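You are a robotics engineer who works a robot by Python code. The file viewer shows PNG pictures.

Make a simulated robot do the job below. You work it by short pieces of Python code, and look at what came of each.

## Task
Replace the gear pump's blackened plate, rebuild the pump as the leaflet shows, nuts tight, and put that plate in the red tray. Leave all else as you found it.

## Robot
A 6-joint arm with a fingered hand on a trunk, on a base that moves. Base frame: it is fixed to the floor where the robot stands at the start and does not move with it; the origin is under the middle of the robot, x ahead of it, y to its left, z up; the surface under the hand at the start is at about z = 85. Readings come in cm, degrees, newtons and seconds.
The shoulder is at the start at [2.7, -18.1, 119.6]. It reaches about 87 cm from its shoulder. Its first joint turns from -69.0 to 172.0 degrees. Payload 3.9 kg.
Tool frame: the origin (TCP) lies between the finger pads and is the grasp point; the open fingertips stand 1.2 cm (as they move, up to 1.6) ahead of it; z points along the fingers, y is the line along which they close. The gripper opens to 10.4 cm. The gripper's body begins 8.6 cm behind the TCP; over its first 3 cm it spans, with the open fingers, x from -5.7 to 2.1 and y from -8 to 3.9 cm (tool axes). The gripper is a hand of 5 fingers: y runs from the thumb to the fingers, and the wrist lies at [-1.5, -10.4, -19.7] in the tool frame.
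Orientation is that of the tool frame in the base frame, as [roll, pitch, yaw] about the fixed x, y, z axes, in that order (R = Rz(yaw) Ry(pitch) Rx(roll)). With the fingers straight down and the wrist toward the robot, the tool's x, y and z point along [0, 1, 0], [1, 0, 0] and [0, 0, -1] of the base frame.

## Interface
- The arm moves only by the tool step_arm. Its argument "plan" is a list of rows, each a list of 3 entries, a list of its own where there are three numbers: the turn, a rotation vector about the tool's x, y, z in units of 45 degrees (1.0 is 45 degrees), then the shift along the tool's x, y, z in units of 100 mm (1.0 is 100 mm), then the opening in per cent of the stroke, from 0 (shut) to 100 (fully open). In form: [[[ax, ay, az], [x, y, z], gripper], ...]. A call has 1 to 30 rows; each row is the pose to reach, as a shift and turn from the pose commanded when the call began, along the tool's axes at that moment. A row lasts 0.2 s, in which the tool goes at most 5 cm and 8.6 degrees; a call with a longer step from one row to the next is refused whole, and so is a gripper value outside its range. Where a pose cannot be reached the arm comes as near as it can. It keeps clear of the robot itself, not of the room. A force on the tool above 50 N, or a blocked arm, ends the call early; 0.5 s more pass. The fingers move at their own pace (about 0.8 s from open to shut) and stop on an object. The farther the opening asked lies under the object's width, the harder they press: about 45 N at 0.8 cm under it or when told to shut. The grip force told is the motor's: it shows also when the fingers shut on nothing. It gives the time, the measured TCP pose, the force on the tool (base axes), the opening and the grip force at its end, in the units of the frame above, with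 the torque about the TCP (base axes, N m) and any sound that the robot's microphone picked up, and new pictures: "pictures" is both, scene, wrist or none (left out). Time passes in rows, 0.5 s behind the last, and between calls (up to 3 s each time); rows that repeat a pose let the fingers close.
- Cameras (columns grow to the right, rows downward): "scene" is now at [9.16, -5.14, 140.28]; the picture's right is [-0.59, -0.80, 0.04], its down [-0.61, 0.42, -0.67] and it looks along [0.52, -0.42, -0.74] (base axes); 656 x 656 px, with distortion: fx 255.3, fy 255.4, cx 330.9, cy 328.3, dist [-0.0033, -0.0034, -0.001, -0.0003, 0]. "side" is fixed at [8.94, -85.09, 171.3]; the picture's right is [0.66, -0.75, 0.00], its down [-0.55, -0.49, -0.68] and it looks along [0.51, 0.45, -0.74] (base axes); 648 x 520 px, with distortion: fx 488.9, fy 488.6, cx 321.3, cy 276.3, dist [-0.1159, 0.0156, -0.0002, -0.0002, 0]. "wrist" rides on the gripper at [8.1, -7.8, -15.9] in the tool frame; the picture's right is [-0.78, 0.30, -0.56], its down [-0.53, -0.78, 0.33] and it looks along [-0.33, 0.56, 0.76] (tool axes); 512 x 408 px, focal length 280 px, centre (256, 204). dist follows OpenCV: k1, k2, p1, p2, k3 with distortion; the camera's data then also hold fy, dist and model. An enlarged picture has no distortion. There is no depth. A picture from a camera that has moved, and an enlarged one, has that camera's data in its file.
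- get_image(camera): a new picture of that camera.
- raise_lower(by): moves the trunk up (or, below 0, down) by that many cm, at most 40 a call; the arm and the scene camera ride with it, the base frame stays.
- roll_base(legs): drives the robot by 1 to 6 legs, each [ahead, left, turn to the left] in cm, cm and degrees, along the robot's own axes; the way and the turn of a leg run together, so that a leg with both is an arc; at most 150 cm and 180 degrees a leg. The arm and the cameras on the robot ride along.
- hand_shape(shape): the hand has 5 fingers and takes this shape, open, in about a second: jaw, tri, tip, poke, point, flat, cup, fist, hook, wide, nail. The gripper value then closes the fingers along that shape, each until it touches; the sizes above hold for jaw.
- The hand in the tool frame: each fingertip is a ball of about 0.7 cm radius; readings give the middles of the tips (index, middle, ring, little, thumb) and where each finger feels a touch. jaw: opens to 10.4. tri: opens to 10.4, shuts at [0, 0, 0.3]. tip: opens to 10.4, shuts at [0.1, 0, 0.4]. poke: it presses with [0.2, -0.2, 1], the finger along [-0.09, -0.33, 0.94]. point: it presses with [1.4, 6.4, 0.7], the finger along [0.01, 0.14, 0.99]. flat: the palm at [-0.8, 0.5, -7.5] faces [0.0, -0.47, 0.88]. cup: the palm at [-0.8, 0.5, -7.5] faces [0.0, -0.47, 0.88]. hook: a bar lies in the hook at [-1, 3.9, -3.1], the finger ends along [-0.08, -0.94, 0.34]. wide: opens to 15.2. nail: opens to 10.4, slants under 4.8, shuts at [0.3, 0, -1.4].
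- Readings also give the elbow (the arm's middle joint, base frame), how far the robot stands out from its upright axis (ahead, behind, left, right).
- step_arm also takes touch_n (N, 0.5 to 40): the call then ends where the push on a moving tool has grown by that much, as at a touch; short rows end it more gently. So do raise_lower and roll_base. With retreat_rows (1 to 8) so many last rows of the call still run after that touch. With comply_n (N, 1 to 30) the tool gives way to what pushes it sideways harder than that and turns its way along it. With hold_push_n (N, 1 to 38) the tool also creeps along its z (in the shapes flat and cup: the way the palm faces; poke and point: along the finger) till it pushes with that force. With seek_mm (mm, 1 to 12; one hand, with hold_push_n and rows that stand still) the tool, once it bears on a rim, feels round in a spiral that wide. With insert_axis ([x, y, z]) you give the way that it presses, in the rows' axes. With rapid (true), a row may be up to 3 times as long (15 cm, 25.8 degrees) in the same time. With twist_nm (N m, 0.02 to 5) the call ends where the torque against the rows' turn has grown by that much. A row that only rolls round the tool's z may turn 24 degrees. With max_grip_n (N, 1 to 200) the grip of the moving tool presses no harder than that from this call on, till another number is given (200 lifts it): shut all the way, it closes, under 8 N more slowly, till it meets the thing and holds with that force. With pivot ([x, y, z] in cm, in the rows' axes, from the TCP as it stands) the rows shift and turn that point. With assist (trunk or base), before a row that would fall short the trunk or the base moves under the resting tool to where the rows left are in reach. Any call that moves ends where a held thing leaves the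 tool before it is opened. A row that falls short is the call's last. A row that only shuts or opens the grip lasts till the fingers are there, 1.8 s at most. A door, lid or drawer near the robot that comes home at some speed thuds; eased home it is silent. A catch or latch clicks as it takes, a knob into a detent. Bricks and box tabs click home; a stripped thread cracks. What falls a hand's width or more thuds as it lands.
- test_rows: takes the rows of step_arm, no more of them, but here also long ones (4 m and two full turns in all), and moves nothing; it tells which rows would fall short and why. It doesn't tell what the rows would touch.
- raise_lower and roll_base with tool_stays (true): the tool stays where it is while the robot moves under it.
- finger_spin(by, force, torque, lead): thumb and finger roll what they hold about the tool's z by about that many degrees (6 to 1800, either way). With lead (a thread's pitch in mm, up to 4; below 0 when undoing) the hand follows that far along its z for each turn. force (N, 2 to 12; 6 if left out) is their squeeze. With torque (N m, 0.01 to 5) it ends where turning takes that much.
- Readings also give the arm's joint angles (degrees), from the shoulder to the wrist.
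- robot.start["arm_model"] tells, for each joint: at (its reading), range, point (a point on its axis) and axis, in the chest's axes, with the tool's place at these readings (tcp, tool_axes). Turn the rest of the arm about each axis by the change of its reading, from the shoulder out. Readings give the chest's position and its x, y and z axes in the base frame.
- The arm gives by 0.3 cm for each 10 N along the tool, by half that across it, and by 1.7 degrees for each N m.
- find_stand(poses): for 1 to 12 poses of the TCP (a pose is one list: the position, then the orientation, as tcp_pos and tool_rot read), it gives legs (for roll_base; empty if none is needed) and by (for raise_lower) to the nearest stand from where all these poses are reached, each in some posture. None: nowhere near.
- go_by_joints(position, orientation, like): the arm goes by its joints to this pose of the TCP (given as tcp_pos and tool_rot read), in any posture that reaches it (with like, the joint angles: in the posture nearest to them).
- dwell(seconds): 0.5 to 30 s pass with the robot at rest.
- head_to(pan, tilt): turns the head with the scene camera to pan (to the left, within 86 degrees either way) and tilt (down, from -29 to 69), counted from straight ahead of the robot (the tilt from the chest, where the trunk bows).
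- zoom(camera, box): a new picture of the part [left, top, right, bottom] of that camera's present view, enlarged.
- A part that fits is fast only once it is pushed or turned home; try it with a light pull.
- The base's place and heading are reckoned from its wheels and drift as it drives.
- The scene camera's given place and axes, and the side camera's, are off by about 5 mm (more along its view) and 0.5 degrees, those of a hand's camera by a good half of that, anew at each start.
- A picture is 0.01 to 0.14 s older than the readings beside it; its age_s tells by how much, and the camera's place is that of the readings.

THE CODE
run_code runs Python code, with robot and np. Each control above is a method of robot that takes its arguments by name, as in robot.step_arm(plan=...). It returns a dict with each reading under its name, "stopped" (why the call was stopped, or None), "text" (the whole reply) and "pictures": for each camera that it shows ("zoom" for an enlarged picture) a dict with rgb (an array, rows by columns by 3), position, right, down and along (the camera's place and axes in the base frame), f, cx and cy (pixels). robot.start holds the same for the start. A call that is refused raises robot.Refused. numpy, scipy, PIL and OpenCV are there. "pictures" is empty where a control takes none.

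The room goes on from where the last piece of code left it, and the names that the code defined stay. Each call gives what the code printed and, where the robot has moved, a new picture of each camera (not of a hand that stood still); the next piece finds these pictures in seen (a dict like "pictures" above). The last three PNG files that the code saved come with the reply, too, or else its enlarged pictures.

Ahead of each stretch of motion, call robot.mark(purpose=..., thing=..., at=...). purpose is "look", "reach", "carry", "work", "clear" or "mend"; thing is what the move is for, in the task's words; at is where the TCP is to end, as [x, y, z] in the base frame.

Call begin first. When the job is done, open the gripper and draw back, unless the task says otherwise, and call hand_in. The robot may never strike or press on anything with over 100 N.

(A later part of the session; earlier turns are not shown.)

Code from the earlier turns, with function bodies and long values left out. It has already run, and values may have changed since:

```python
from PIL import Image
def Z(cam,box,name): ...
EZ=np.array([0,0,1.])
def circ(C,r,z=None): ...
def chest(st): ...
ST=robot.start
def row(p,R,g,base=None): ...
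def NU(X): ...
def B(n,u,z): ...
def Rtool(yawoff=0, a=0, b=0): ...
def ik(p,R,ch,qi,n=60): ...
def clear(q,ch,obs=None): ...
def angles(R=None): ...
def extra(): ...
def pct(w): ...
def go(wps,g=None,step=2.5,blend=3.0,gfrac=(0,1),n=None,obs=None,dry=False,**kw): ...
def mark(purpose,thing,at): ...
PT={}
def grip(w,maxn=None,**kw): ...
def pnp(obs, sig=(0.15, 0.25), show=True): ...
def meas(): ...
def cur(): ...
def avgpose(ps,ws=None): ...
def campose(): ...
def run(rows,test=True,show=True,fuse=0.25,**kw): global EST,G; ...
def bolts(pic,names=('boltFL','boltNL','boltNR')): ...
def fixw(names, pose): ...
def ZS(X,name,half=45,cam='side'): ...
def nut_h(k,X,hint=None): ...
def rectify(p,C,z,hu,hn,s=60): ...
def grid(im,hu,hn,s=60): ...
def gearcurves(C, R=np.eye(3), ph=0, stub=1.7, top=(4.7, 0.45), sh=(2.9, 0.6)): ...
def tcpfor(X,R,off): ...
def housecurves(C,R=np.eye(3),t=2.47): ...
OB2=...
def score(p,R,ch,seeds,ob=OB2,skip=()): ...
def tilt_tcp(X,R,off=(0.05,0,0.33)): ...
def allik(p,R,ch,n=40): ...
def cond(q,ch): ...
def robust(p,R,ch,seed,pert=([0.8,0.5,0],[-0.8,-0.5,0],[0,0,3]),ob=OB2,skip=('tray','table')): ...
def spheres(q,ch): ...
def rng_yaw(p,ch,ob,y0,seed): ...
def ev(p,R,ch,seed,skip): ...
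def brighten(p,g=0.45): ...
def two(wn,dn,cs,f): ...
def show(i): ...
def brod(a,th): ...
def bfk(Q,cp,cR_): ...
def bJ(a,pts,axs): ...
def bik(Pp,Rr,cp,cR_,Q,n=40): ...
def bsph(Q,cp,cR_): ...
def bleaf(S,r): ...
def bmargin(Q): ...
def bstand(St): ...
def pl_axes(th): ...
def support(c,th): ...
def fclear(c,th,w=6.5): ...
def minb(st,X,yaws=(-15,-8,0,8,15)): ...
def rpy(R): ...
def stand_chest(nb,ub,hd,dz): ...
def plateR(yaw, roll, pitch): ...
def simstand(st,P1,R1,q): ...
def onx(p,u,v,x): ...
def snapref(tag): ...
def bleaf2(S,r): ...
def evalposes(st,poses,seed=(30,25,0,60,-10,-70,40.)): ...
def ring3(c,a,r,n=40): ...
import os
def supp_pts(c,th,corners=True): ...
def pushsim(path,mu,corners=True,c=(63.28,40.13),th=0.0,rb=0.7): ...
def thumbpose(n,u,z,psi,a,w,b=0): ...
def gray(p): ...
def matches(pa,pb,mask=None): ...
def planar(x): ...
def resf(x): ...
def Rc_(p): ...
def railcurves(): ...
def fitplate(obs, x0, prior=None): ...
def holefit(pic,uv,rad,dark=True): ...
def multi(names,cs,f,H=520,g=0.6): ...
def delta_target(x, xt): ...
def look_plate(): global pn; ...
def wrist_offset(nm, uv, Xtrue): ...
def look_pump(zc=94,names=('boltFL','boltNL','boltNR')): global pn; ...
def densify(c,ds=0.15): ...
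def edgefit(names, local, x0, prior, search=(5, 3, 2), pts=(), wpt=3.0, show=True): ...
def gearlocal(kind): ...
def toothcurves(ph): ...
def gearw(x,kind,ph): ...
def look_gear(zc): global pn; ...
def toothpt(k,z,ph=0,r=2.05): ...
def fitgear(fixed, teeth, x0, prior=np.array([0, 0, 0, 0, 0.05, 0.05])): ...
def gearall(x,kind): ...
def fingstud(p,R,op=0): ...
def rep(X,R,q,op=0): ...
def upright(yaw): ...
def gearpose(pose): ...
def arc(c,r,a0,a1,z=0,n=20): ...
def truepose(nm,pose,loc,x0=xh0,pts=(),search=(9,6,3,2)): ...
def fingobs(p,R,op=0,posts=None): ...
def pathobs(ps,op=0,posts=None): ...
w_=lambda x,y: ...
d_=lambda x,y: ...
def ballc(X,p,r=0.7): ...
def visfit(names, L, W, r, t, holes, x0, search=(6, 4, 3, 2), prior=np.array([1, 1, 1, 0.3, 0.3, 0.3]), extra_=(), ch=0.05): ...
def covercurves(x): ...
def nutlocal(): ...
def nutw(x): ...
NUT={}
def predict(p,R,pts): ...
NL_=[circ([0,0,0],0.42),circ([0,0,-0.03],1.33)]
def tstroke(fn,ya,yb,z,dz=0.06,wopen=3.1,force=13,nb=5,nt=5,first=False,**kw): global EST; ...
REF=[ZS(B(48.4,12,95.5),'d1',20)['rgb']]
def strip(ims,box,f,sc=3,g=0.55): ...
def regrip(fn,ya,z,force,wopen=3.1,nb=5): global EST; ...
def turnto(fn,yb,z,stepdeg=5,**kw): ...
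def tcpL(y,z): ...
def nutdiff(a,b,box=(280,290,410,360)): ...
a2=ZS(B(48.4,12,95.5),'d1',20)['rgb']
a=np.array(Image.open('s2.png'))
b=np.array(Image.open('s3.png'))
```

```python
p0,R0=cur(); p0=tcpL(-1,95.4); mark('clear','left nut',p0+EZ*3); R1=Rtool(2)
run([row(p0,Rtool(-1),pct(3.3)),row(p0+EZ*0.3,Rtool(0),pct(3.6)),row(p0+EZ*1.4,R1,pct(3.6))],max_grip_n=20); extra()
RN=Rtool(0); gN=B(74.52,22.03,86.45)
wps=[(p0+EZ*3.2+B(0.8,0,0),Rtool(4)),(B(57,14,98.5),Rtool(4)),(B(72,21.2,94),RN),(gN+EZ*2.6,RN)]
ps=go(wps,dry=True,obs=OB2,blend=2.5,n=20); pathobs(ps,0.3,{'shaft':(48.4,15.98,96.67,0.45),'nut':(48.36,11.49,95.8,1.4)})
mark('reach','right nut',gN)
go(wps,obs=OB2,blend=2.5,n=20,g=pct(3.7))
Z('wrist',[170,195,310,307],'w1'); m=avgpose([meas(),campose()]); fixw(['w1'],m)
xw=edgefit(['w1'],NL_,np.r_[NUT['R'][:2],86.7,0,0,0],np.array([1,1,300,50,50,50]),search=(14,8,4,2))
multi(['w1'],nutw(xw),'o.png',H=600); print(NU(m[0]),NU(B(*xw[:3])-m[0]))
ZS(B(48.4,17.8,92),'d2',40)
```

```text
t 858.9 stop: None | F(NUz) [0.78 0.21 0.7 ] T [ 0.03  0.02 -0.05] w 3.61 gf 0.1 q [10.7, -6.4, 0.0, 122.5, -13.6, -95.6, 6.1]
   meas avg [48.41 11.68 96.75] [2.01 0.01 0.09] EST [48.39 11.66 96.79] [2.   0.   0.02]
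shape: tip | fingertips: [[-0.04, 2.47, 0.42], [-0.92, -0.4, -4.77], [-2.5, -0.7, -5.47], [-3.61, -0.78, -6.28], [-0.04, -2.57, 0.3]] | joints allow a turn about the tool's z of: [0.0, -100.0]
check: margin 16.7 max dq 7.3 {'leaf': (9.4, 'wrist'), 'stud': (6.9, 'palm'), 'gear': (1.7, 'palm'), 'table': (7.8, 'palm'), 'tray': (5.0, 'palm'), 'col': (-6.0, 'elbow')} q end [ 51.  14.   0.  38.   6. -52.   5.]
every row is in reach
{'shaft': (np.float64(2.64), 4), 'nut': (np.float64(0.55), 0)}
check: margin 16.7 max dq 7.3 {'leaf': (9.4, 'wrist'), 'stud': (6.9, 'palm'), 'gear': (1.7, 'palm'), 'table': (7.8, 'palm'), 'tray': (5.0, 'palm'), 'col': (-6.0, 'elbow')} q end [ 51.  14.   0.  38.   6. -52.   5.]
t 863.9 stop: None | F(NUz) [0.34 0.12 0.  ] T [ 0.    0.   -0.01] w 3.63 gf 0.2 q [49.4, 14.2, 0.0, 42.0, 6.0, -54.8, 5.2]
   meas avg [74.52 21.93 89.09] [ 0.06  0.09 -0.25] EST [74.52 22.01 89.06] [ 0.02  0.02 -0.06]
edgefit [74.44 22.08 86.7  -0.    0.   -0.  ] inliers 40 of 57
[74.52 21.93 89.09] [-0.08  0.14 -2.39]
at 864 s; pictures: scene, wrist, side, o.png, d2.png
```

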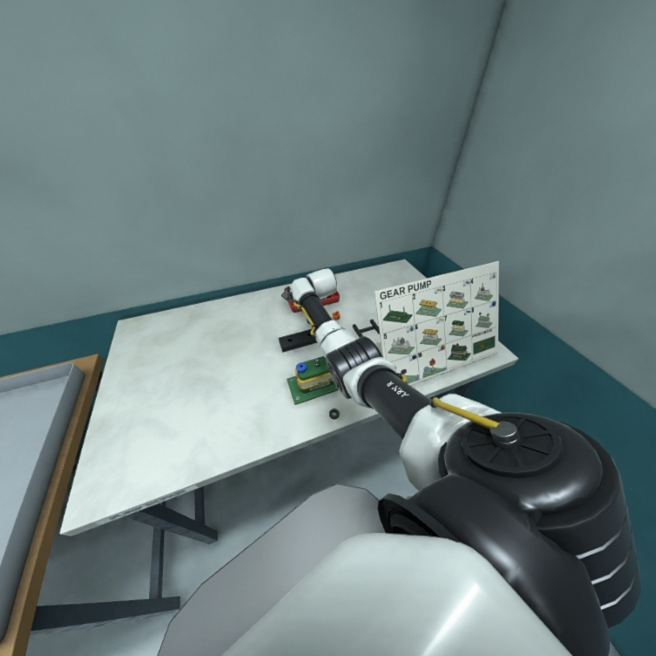

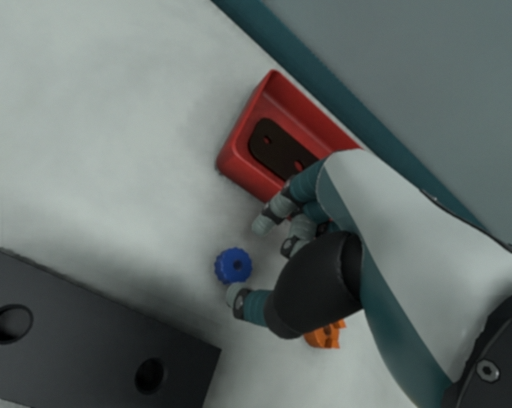

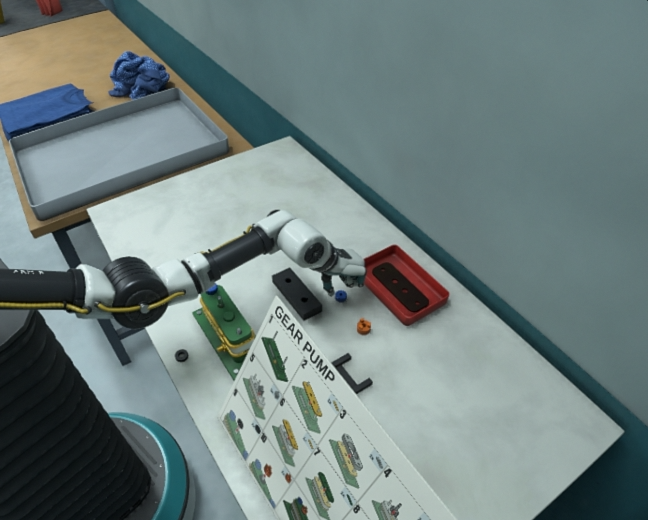

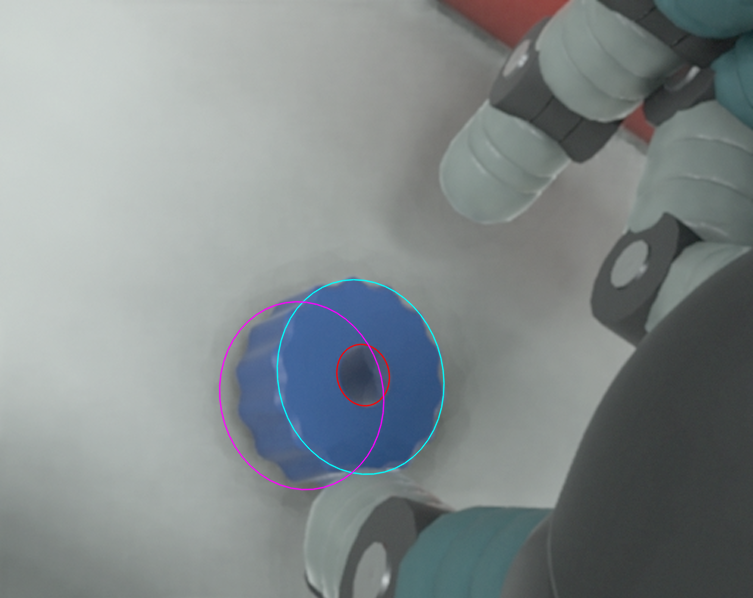

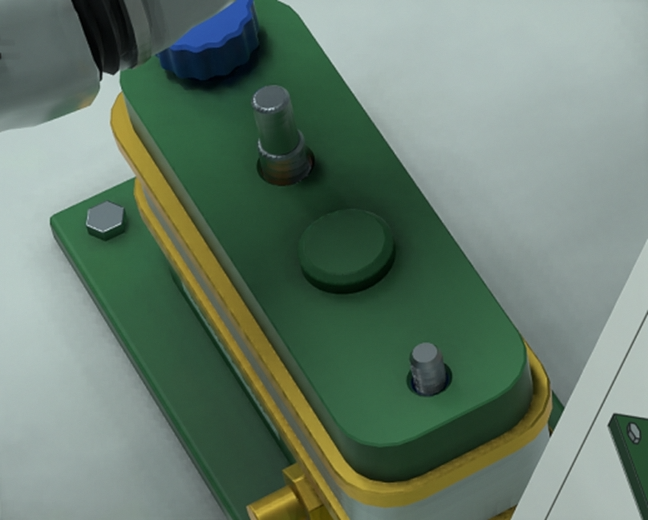

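```python
p0,R0=cur(); gN=p0+B(-0.08,0.15,0); gN[2]=86.43
go([(gN*[1,1,0]+[0,0,88.0],RN),(gN,RN)],n=6,touch_n=3,obs=OB2,blend=0.8); extra()
assert not ST['stopped']
grip(0,11); extra()
Z('wrist',[190,205,300,293],'w1'); m=avgpose([meas(),campose()]); fixw(['w1'],m)
xw=edgefit(['w1'],NL_,np.r_[NU(m[0])[:2],86.72,0,0,0],np.array([1,1,300,50,50,50]),search=(14,8,4,2))
offN=m[1].T@(B(*xw[:3])-m[0]); print('nut top in tool',offN)
assert 1.9<ST['grip_width']<2.6 and np.hypot(*offN[:2])<0.25
p0,R0=cur(); RH=Rtool(36); hN=B(48.45,24.08,97.2)-RH@offN
wps=[(p0+EZ*3.0,R0),(B(66,22.0,96.5),Rtool(10)),(B(52,23.4,99.0),Rtool(30)),(hN+EZ*1.0,RH),(hN,RH)]
ps=go(wps,dry=True,obs=OB2,blend=2.5,n=22)
print([clear(ik(p,R,chest(ST),np.array([0,40,0,110,30,-70,10.]),100)[0],chest(ST),OB2)['leaf'] for p,R in ps[8:]])
```

```text
check: margin 29.9 max dq 2.9 {'leaf': (11.1, 'wrist'), 'stud': (10.4, 'fore'), 'gear': (-0.5, 'palm'), 'table': (5.2, 'palm'), 'tray': (2.5, 'palm'), 'col': (11.1, 'upper')} q end [ 52.  14.   0.  32.   6. -47.   4.]
t 865.5 stop: None | F(NUz) [-0.07  0.53  0.8 ] T [-0.   -0.01 -0.01] w 3.63 gf 0.0 q [50.3, 13.9, 0.0, 35.3, 6.0, -49.1, 4.6]
   meas avg [74.39 22.21 86.48] [ 0.03  0.11 -0.19] EST [74.43 22.17 86.44] [ 0.01  0.03 -0.05]
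shape: tip | fingertips: [[-0.04, 2.59, 0.45], [-0.92, -0.4, -4.77], [-2.5, -0.7, -5.47], [-3.55, -0.87, -6.18], [-0.04, -2.57, 0.3]] | joints allow a turn about the tool's z of: [40.0, -20.0]
t 867.1 stop: None | F(NUz) [0.78 0.21 0.1 ] T [ 0.04 -0.02 -0.01] w 2.14 gf 10.9 q [50.2, 13.9, 0.0, 35.4, 5.9, -49.1, 4.6]
   meas avg [74.38 22.22 86.46] [ 0.03  0.12 -0.19] EST [74.43 22.17 86.44] [ 0.01  0.03 -0.05]
mean force: [0.22, -0.1, -0.26] | shape: tip | fingertips: [[0.04, 1.69, 0.36], [-0.95, -0.41, -5.27], [-2.46, -0.73, -6.06], [-3.63, -0.74, -6.68], [0.09, -1.78, 0.32]] | touch: [[-0.04, 1.29, 0.41], -, -, -, [-0.03, -1.31, 0.37]] | joints allow a turn about the tool's z of: [40.0, -20.0]
edgefit [74.38 22.29 86.72 -0.    0.   -0.  ] inliers 49 of 53
nut top in tool [-0.07  0.   -0.26]
check: margin 18.9 max dq 8.2 {'leaf': (2.9, 'palm'), 'stud': (6.8, 'palm'), 'gear': (-0.4, 'palm'), 'table': (5.4, 'palm'), 'tray': (2.7, 'palm'), 'col': (8.3, 'upper')} q end [-12.  65.   0. 124.  55. -57.  12.]
every row is in reach
[(5.9, 'wrist'), (5.3, 'wrist'), (4.6, 'wrist'), (4.1, 'wrist'), (3.3, 'wrist'), (3.0, 'wrist'), (3.2, 'palm'), (2.9, 'palm'), (2.9, 'palm'), (3.0, 'palm'), (3.2, 'palm'), (3.3, 'palm'), (3.1, 'palm'), (3.0, 'palm')]
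at 867 s; pictures: scene, wrist, side, w1.png
```

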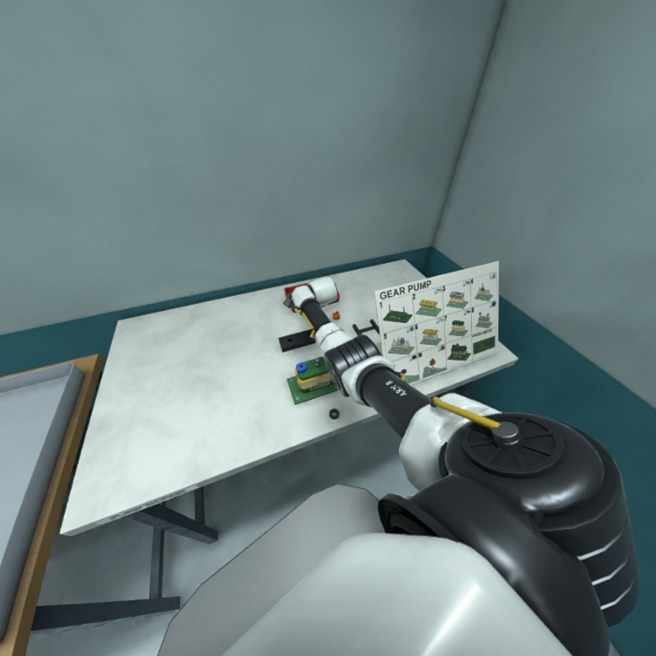

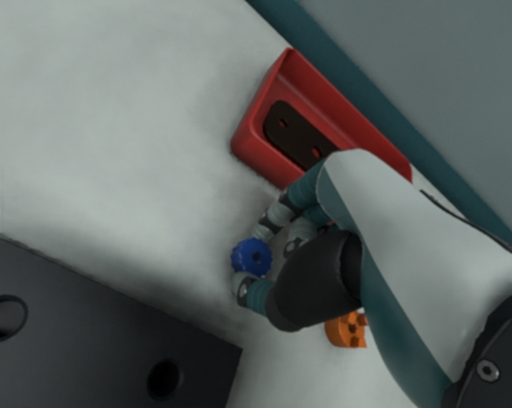

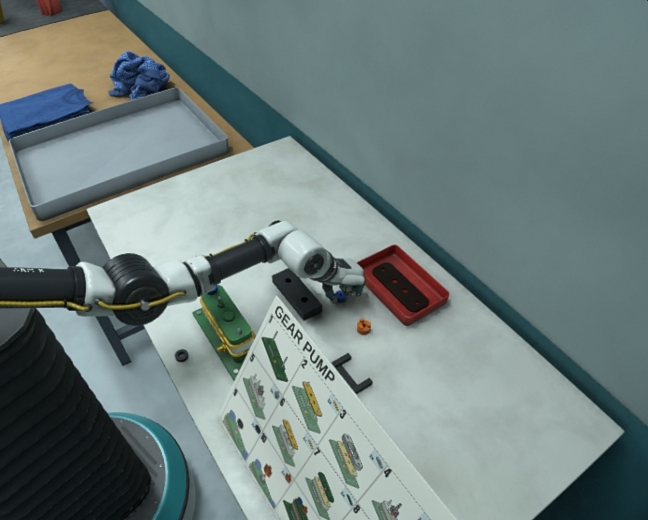

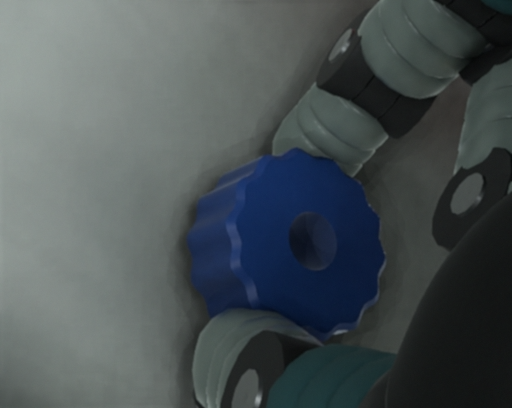

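```python
wps=[(p0+EZ*3.0,R0),(B(66,20.8,96.5),Rtool(10)),(B(52,22.2,99.0),Rtool(30)),(hN+EZ*1.0,RH),(hN,RH)]
mark('carry','right nut',hN-EZ*1.0)
go(wps,obs=OB2,blend=2.5,n=23); extra()
Z('wrist',[50,110,350,350],'w0'); Z('wrist',[190,205,300,293],'w1'); ZS(B(48.4,23.5,95.5),'d1',20)
pn=pnp(bolts('w0',('boltNL','boltNR'))); fixw(['w0','w1'],pn[:2])
xn=np.r_[NU(pn[0]+pn[1]@offN),0,0,0]; print(xn)
xa=edgefit(['w1'],NL_,xn,np.array([1,1,300,50,50,50]),search=(6,4,2))
multi(['w0','d1'],nutw(xa)+[circ(B(*xa[:3])-EZ*0.7,1.38),circ(B(48.45,24.08,94.86),0.36),circ(PT['shaft'],0.38)],'o.png',H=660)
Z('scene',[300,280,420,400],'s1')
```

```text
check: margin 18.9 max dq 8.0 {'leaf': (3.0, 'palm'), 'stud': (6.8, 'palm'), 'gear': (-0.4, 'palm'), 'table': (5.4, 'palm'), 'tray': (2.7, 'palm'), 'col': (7.8, 'upper')} q end [-12.  65.   0. 124.  55. -57.  12.]
t 872.2 stop: None | F(NUz) [ 0.03  0.51 -0.4 ] T [ 0.01  0.01 -0.01] w 2.06 gf 10.7 q [-13.4, 67.9, 0.0, 125.4, 55.5, -54.8, 13.8]
   meas avg [48.17 24.16 97.07] [36.17  0.15  0.05] EST [48.35 24.06 96.97] [36.04  0.04  0.01]
shape: tip | fingertips: [[0.04, 1.69, 0.36], [-0.88, -0.26, -5.83], [-2.58, -0.36, -6.62], [-3.75, -0.56, -6.96], [0.09, -1.78, 0.32]] | touch: [[-0.04, 1.27, 0.4], -, -, -, [-0.09, -1.22, 0.32]] | joints allow a turn about the tool's z of: [100.0, -80.0]
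pnp [48.25 24.09 97.07] [36.22  0.21  0.06] by cam [48.13 24.2  97.05] read [48.35 24.06 96.97] res [-0.    0.    0.   -0.01]
[48.29 24.14 97.33  0.    0.    0.  ]
edgefit [48.32 24.16 97.33  0.    0.    0.  ] inliers 45 of 51
at 872 s; pictures: scene, wrist, side, w1.png, o.png, s1.png
```

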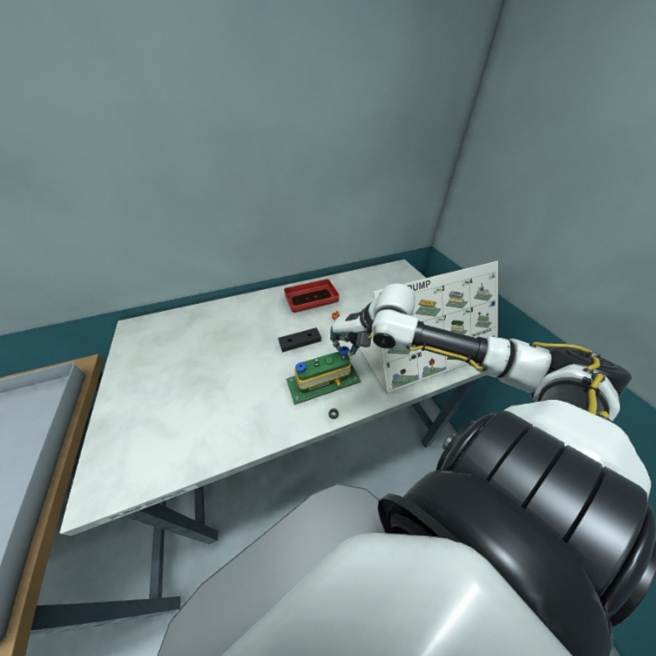

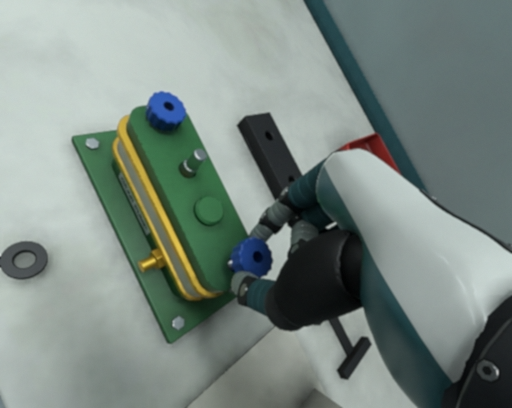

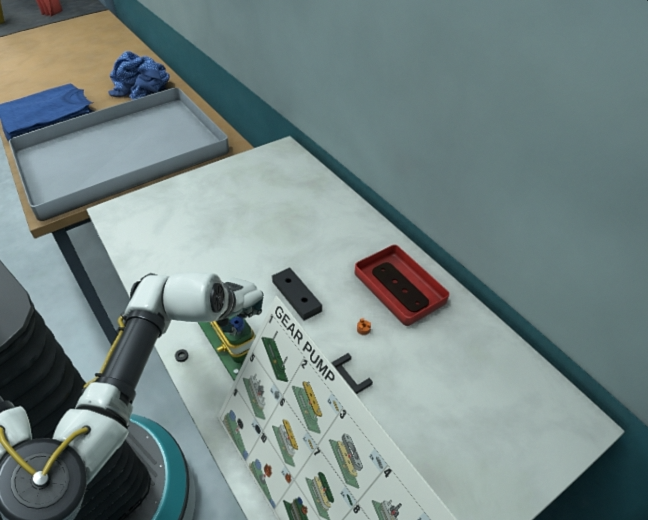

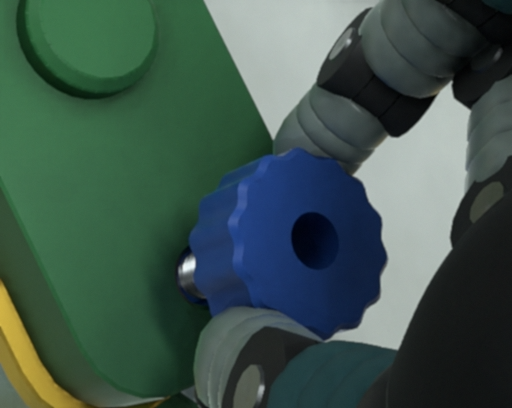

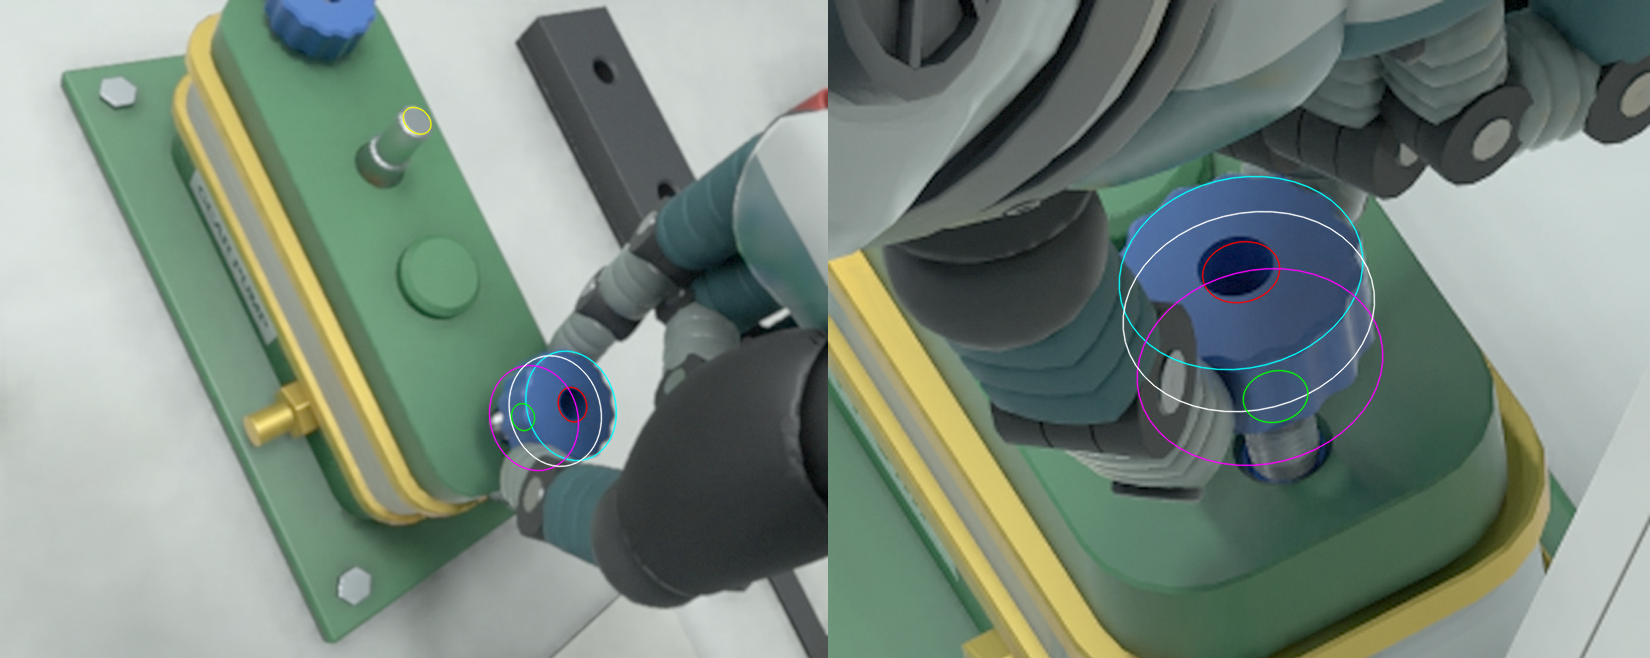

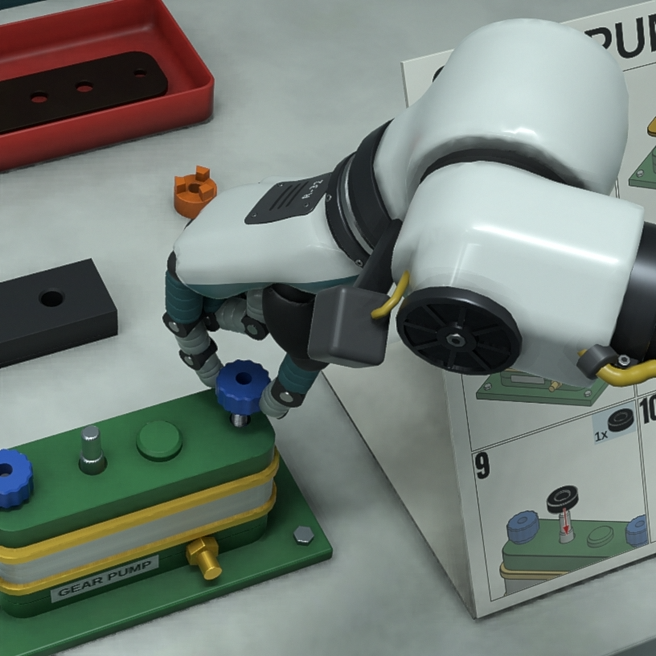

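```python
p0,R0=cur(); pA=p0+B(0.16,-0.03,-0.4); RA=Rtool(36)
mark('carry','right nut',pA-EZ*0.7)
rows=[row((p0+pA)/2,RA,0),row(pA,RA,0)]+[row(pA-EZ*z,RA,0) for z in (0.15,0.3,0.45,0.6,0.75,0.9,1.0)]
run(rows,touch_n=2.5); extra()
Z('wrist',[50,110,350,350],'w0'); ZS(B(48.4,23.5,95.5),'d1',20)
pn=pnp(bolts('w0',('boltNL','boltNR'))); fixw(['w0'],pn[:2]); print(NU(pn[0]+pn[1]@offN))
multi(['w0','d1'],nutw(np.array([48.45,24.08,96.25,0,0,0])),'o.png',H=660)
```

```text
t 874.4 stop: stopped in row 8: the force on the tool changed by as much as was asked; the commanded pose now lies on the row's line, as far along as the tool got | F(NUz) [-1.54  0.82 -0.3 ] T [ 0.01 -0.03  0.01] w 2.14 gf 10.9 q [-10.9, 61.6, 0.0, 123.9, 53.8, -59.0, 9.8]
   meas avg [48.36 24.08 95.88] [36.01  0.11  0.05] EST [48.36 24.08 95.88] [36.01  0.11  0.05]
shape: tip | fingertips: [[0.04, 1.69, 0.36], [-0.88, -0.26, -5.83], [-2.58, -0.36, -6.62], [-3.75, -0.56, -6.96], [0.05, -1.97, 0.35]] | touch: [[0.0, 1.27, 0.41], -, -, -, [-0.13, -1.37, 0.29]] | joints allow a turn about the tool's z of: [110.0, -80.0] | stopped in row 8: the force on the tool changed by as much as was asked; the commanded pose now lies on the row's line, as far along as the tool got
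pnp [48.45 24.02 95.88] [36.02  0.18  0.1 ] by cam [48.41 24.06 95.96] read [48.36 24.08 95.88] res [-0.  0. -0. -0.]
[48.49 24.08 96.14]
at 874 s; pictures: scene, wrist, side, o.png
```

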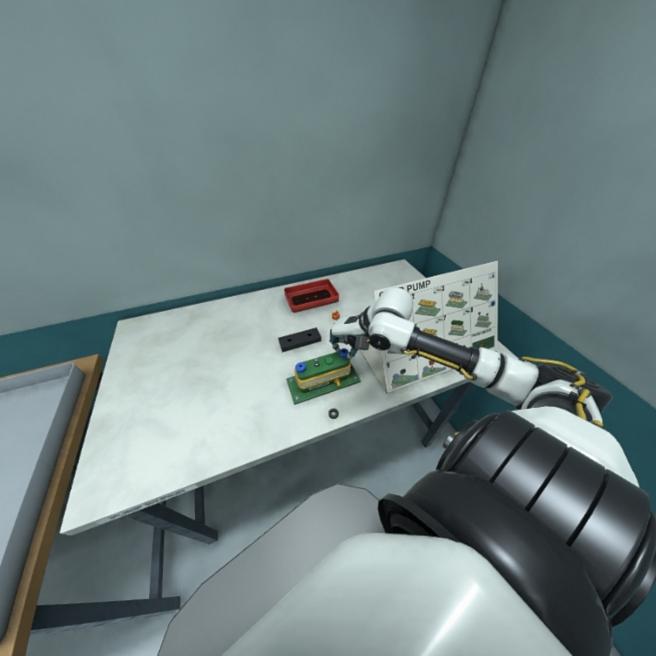

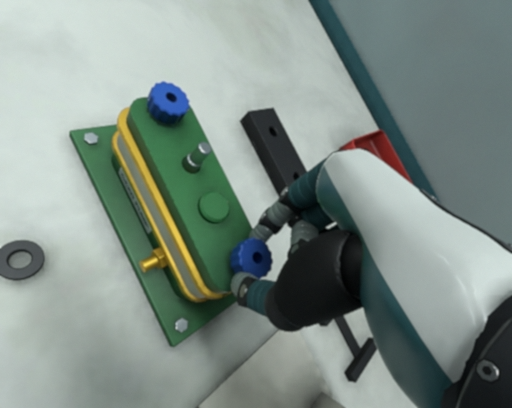

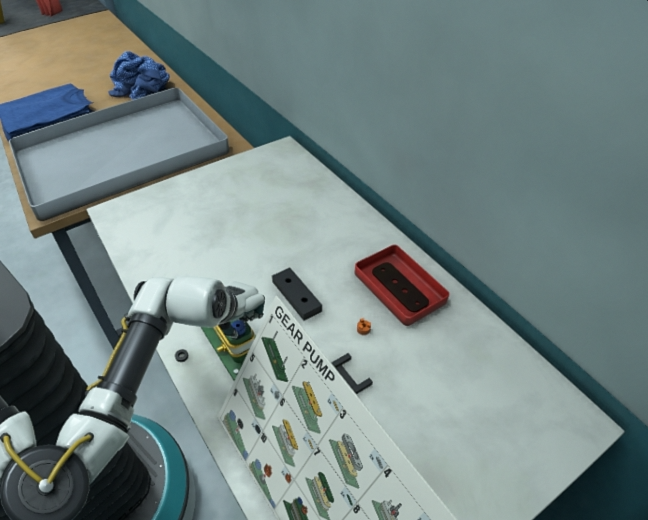

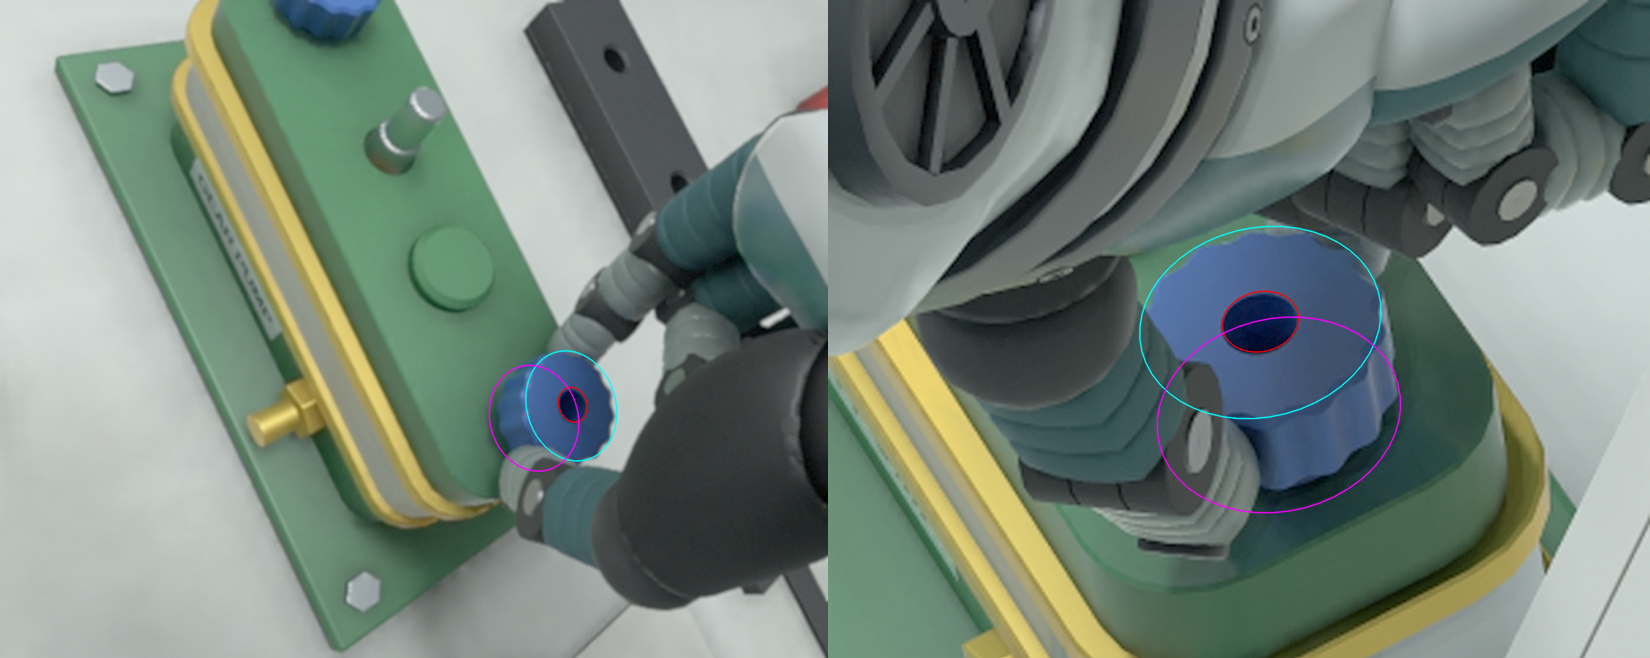

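```python
def tcpR(y,z): return B(48.37,24.11,z)-Rtool(y)@np.array([0.02,0.0,0])
mark('work','right nut',tcpR(-58,95.42))
turnedR=0
r=tstroke(tcpR,36,-58,95.88,dz=0.1,first=True,nt=9,force=12,twist_nm=0.15); turnedR+=94
def lookR():
    im=ZS(B(48.4,23.5,95.5),'d1',20)['rgb']; os.remove('d1.png'); return im
RR=[lookR()]
for i in range(4):
    if r['stopped']: break
    r=tstroke(tcpR,36,-58,95.88-0.125*turnedR/360,dz=0.07,nb=7,nt=7,twist_nm=0.15); turnedR+=94
RR.append(lookR()); strip(RR,(200,150,480,410),'o.png'); print(turnedR)
```

```text
t 876.6  z 95.95 cmd 95.78 NU [48.5  24.09] yaw -58.0 F [-0.47  1.36  1.3 ] Tz 0.03 w 2.04 gf 11.9 []
t 881.5  z 95.76 cmd 95.78 NU [48.56 24.17] yaw -58.2 F [ 0.88  0.18 -1.1 ] Tz 0.04 w 1.98 gf 12.6 []
t 886.6  z 95.73 cmd 95.74 NU [48.59 24.1 ] yaw -58.1 F [2.8  0.81 0.1 ] Tz 0.02 w 1.88 gf 12.9 []
t 891.9  z 95.8 cmd 95.71 NU [48.44 24.05] yaw -58.1 F [ 3.1   1.14 -0.4 ] Tz 0.01 w 2.1 gf 12.9 []
t 897.4  z 95.77 cmd 95.68 NU [48.5  24.08] yaw -58.3 F [5.63 2.13 1.7 ] Tz 0.0 w 1.95 gf 12.7 []
470
at 897 s; pictures: scene, wrist, side, o.png
```

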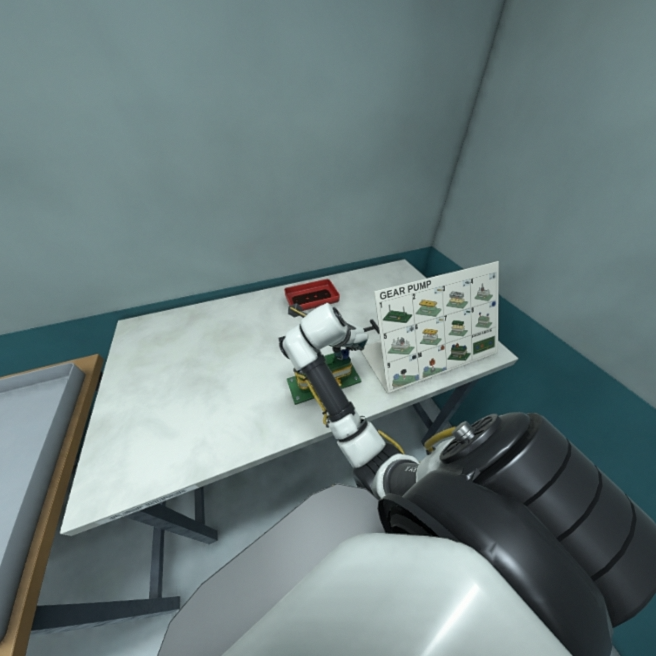

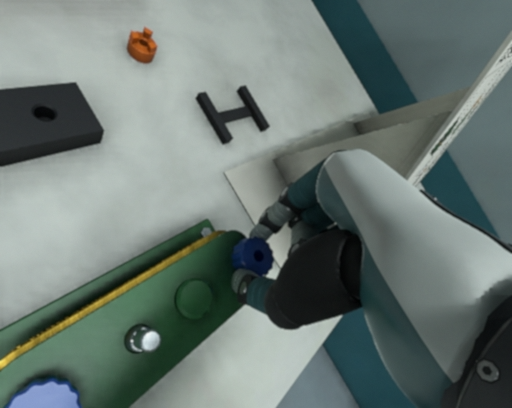

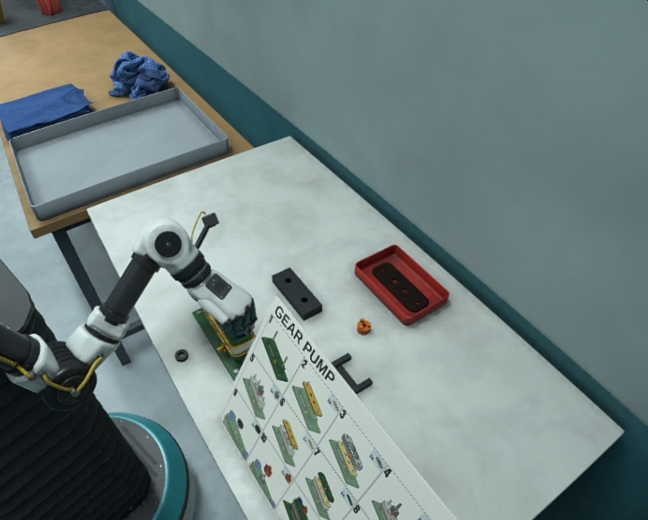

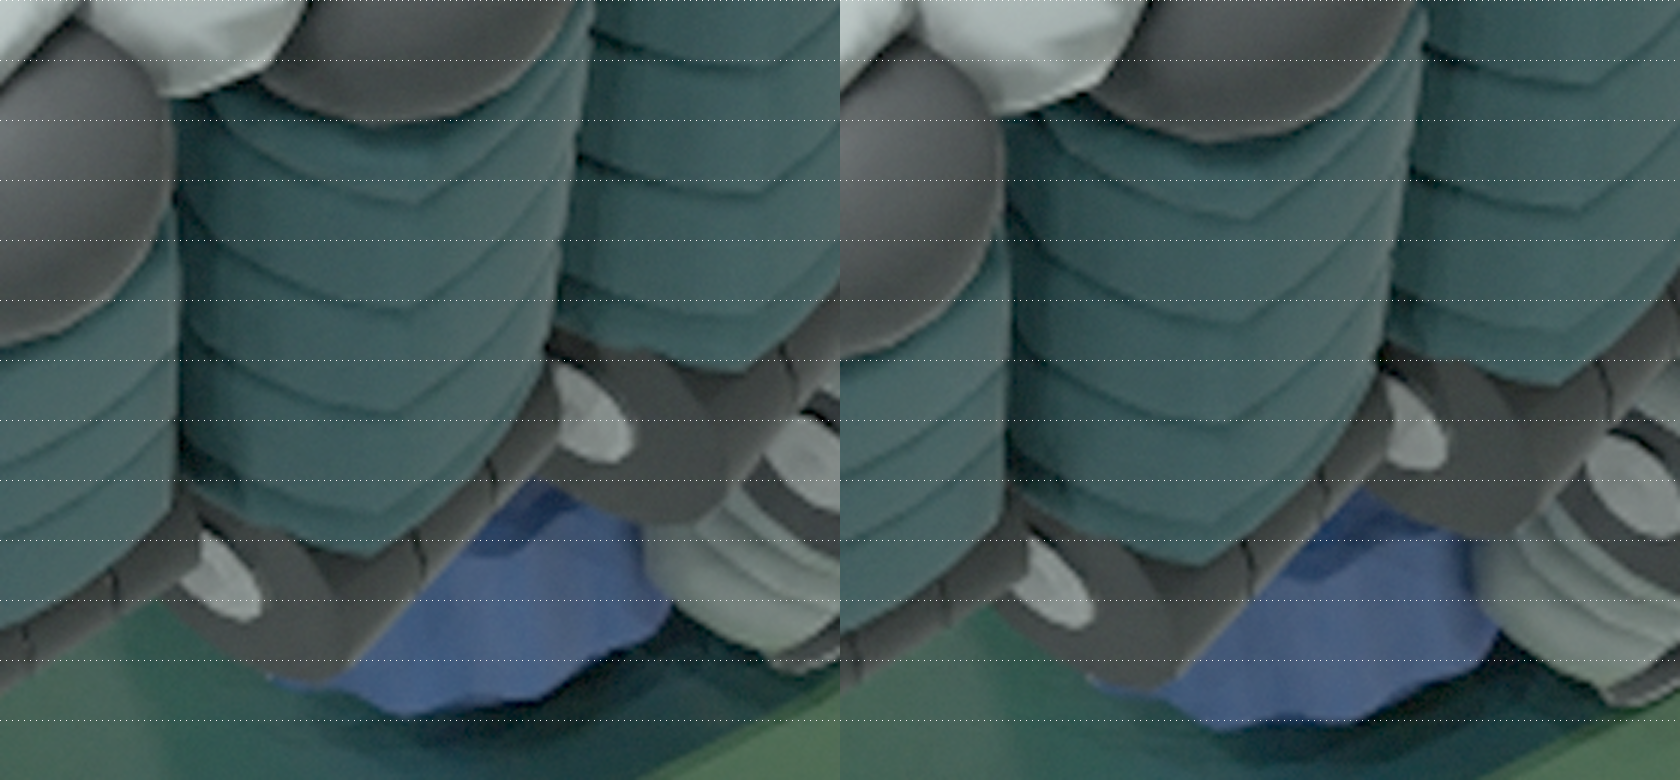

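```python
def tcpR(y,z):
    f=np.clip((36-y)/94,0,1); return B(48.37+0.13*f,24.11+0.05*f,z)-Rtool(y)@np.array([0.02,0.0,0])
for i in range(12):
    z=max(95.42,95.88-0.118*turnedR/360)
    r=tstroke(tcpR,36,-58,z,dz=0.04,nb=7,nt=7,force=14 if i<9 else 18,twist_nm=0.12)
    if r['stopped']: turnedR+=36-angles(cur()[1])[0]; break
    turnedR+=94
    if r['torque'][2]>0.09: break
RR.append(lookR()); strip(RR[1:],(200,150,480,410),'o.png'); print(turnedR); extra()
```

```text
t 902.8  z 95.68 cmd 95.69 NU [48.53 24.11] yaw -58.2 F [ 1.83  1.07 -0.1 ] Tz 0.02 w 2.29 gf 13.5 []
t 908.0  z 95.61 cmd 95.66 NU [48.56 24.06] yaw -57.7 F [ 1.71 -0.56  0.9 ] Tz 0.01 w 2.12 gf 14.2 []
t 913.6  z 95.7 cmd 95.62 NU [48.51 24.05] yaw -58.0 F [ 0.66 -1.42  0.  ] Tz 0.02 w 2.0 gf 14.1 []
t 918.9  z 95.61 cmd 95.59 NU [48.53 24.12] yaw -58.1 F [ 1.46  1.99 -0.7 ] Tz 0.05 w 2.06 gf 13.5 []
t 924.3  z 95.51 cmd 95.56 NU [48.49 24.1 ] yaw -58.3 F [1.37 2.84 0.1 ] Tz 0.01 w 2.06 gf 14.6 []
t 929.8  z 95.53 cmd 95.53 NU [48.42 24.07] yaw -58.1 F [ 4.12 -0.47  0.1 ] Tz 0.04 w 1.96 gf 14.0 []
t 935.2  z 95.53 cmd 95.5 NU [48.47 24.09] yaw -58.0 F [ 0.18 -0.88  1.4 ] Tz 0.03 w 2.39 gf 14.2 []
t 940.5  z 95.51 cmd 95.47 NU [48.45 24.12] yaw -58.1 F [ 1.55 -1.55  2.2 ] Tz 0.02 w 1.92 gf 14.0 []
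t 945.8  z 95.45 cmd 95.44 NU [48.47 24.32] yaw -58.0 F [ 0.68 -0.18  1.7 ] Tz -0.04 w 1.92 gf 13.6 []
t 951.0  z 95.42 cmd 95.41 NU [48.4  24.07] yaw -57.7 F [-0.19  0.05  0.8 ] Tz 0.03 w 2.09 gf 18.2 []
t 956.5  z 95.19 cmd 95.38 NU [48.42 24.15] yaw -57.9 F [-0.86 -0.5   2.4 ] Tz 0.0 w 2.08 gf 18.0 []
t 962.7 stopped in row 16: the torque grew by the amount asked; the commanded  z 95.35 cmd 95.38 NU [48.57 24.07] yaw -57.4 F [ 1.01 -2.03 -0.7 ] Tz 0.15 w 2.11 gf 17.6 []
1597.369633773293
shape: tip | fingertips: [[0.0, 1.75, 0.22], [-0.93, -0.27, -5.8], [-2.59, -0.47, -6.61], [-3.62, -0.41, -7.0], [-0.24, -1.77, 0.22]] | touch: [[0.02, 1.36, 0.26], -, -, -, [-0.1, -1.35, 0.3]] | joints allow a turn about the tool's z of: [20.0, -170.0] | stopped in row 16: the torque grew by the amount asked; the commanded pose is now the measured one
at 963 s; pictures: scene, wrist, side, o.png
```

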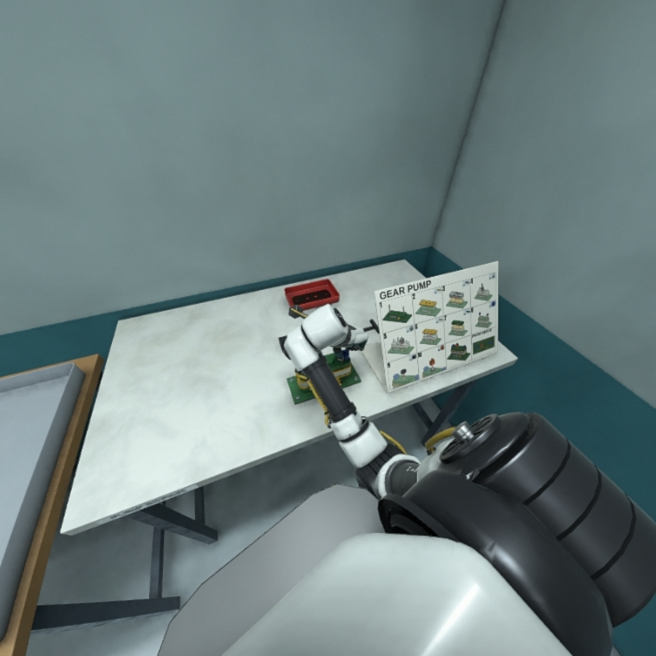

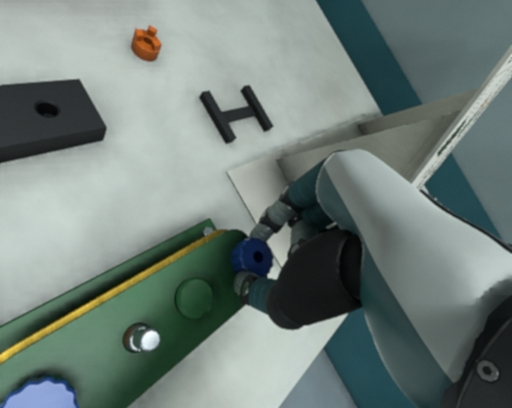

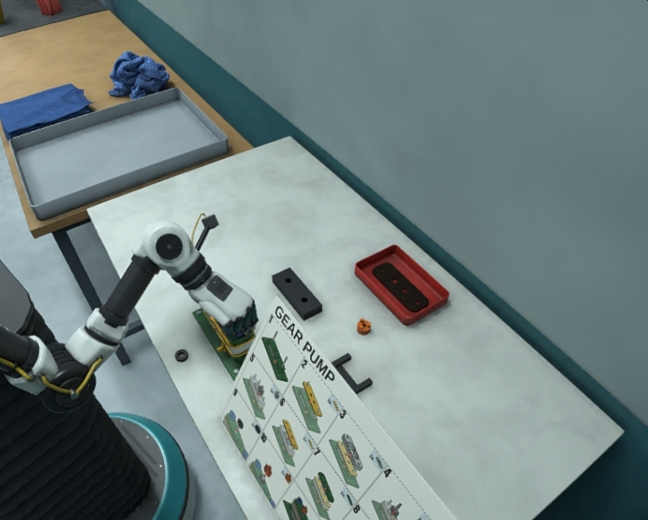

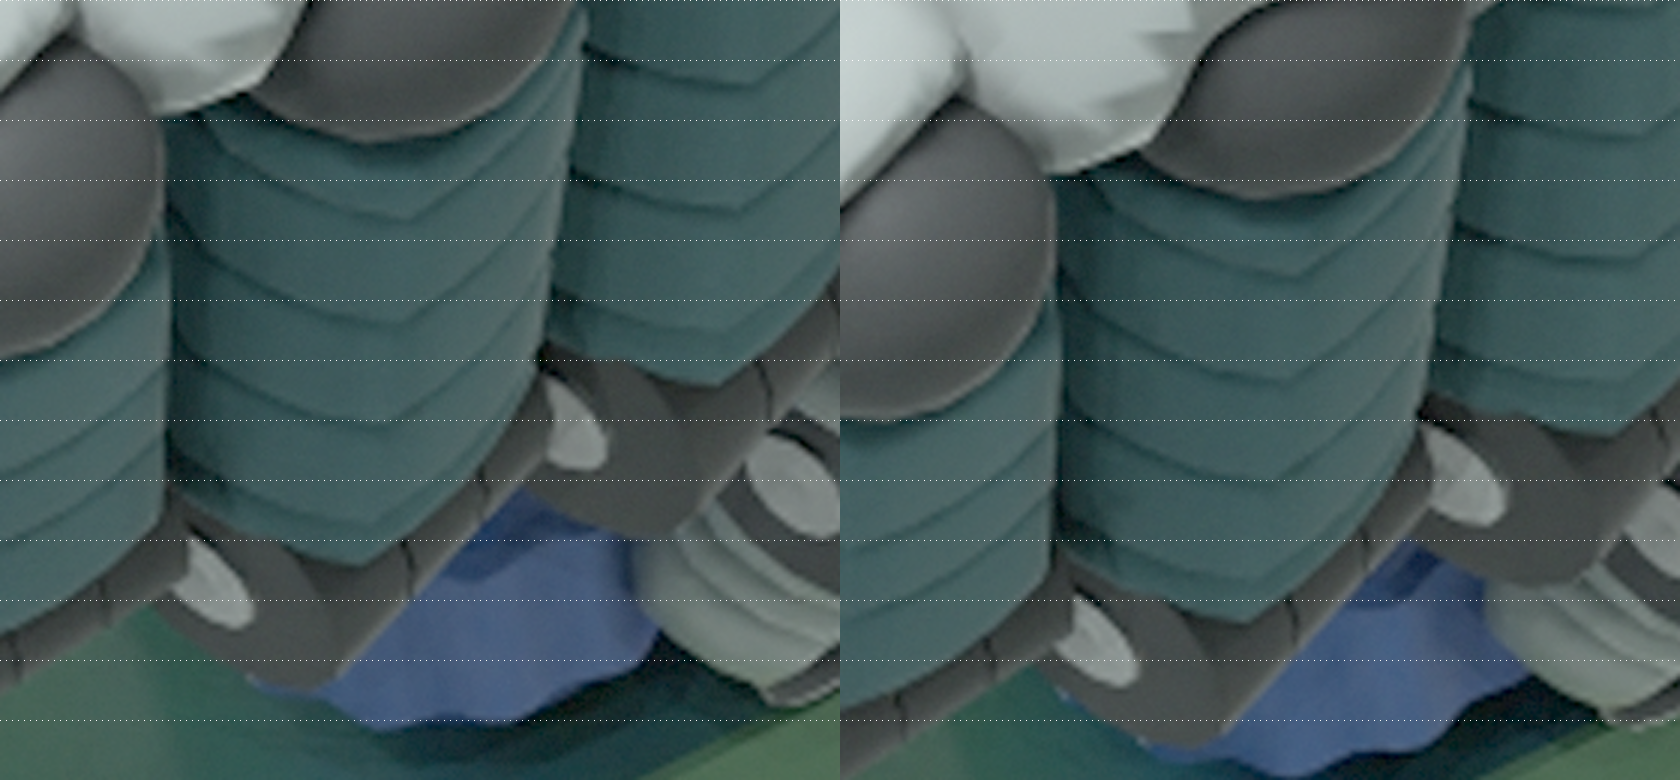

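```python
regrip(tcpR,28,95.40,42,nb=6)
a2=lookR()
r=turnto(tcpR,-22,95.40,2.5,twist_nm=0.37)
strip([a2,lookR()],(200,150,480,410),'o.png'); extra()
```

```text
t 966.3 stop: None | F(NUz) [ 0.09 -1.99  0.8 ] T [ 0.01 -0.    0.1 ] w 2.07 gf 27.4 q [-11.9, 58.0, 0.0, 125.6, 44.9, -61.9, 18.8]
t 972.0 stop: stopped in row 15: the torque grew by the amount asked; the commanded pose is now the measured one | F(NUz) [-3.87  1.03  1.6 ] T [ 0.03 -0.01  0.41] w 2.33 gf 42.3 q [-3.1, 31.3, 0.0, 126.9, 13.4, -87.7, 34.4]
   yaw [-4.06 -0.13 -0.31] ['touch: [[-0.11, 1.76, 0.31], -, -, -, [0.03, -0.88, 0.13]]']
shape: tip | fingertips: [[0.01, 2.08, 0.25], [-0.78, -0.28, -5.88], [-2.42, -0.42, -6.66], [-3.71, -0.64, -7.07], [-0.15, -1.41, 0.21]] | touch: [[-0.11, 1.76, 0.31], -, -, -, [0.03, -0.88, 0.13]] | joints allow a turn about the tool's z of: [70.0, -120.0] | stopped in row 15: the torque grew by the amount asked; the commanded pose is now the measured one
at 972 s; pictures: scene, wrist, side, o.png
```

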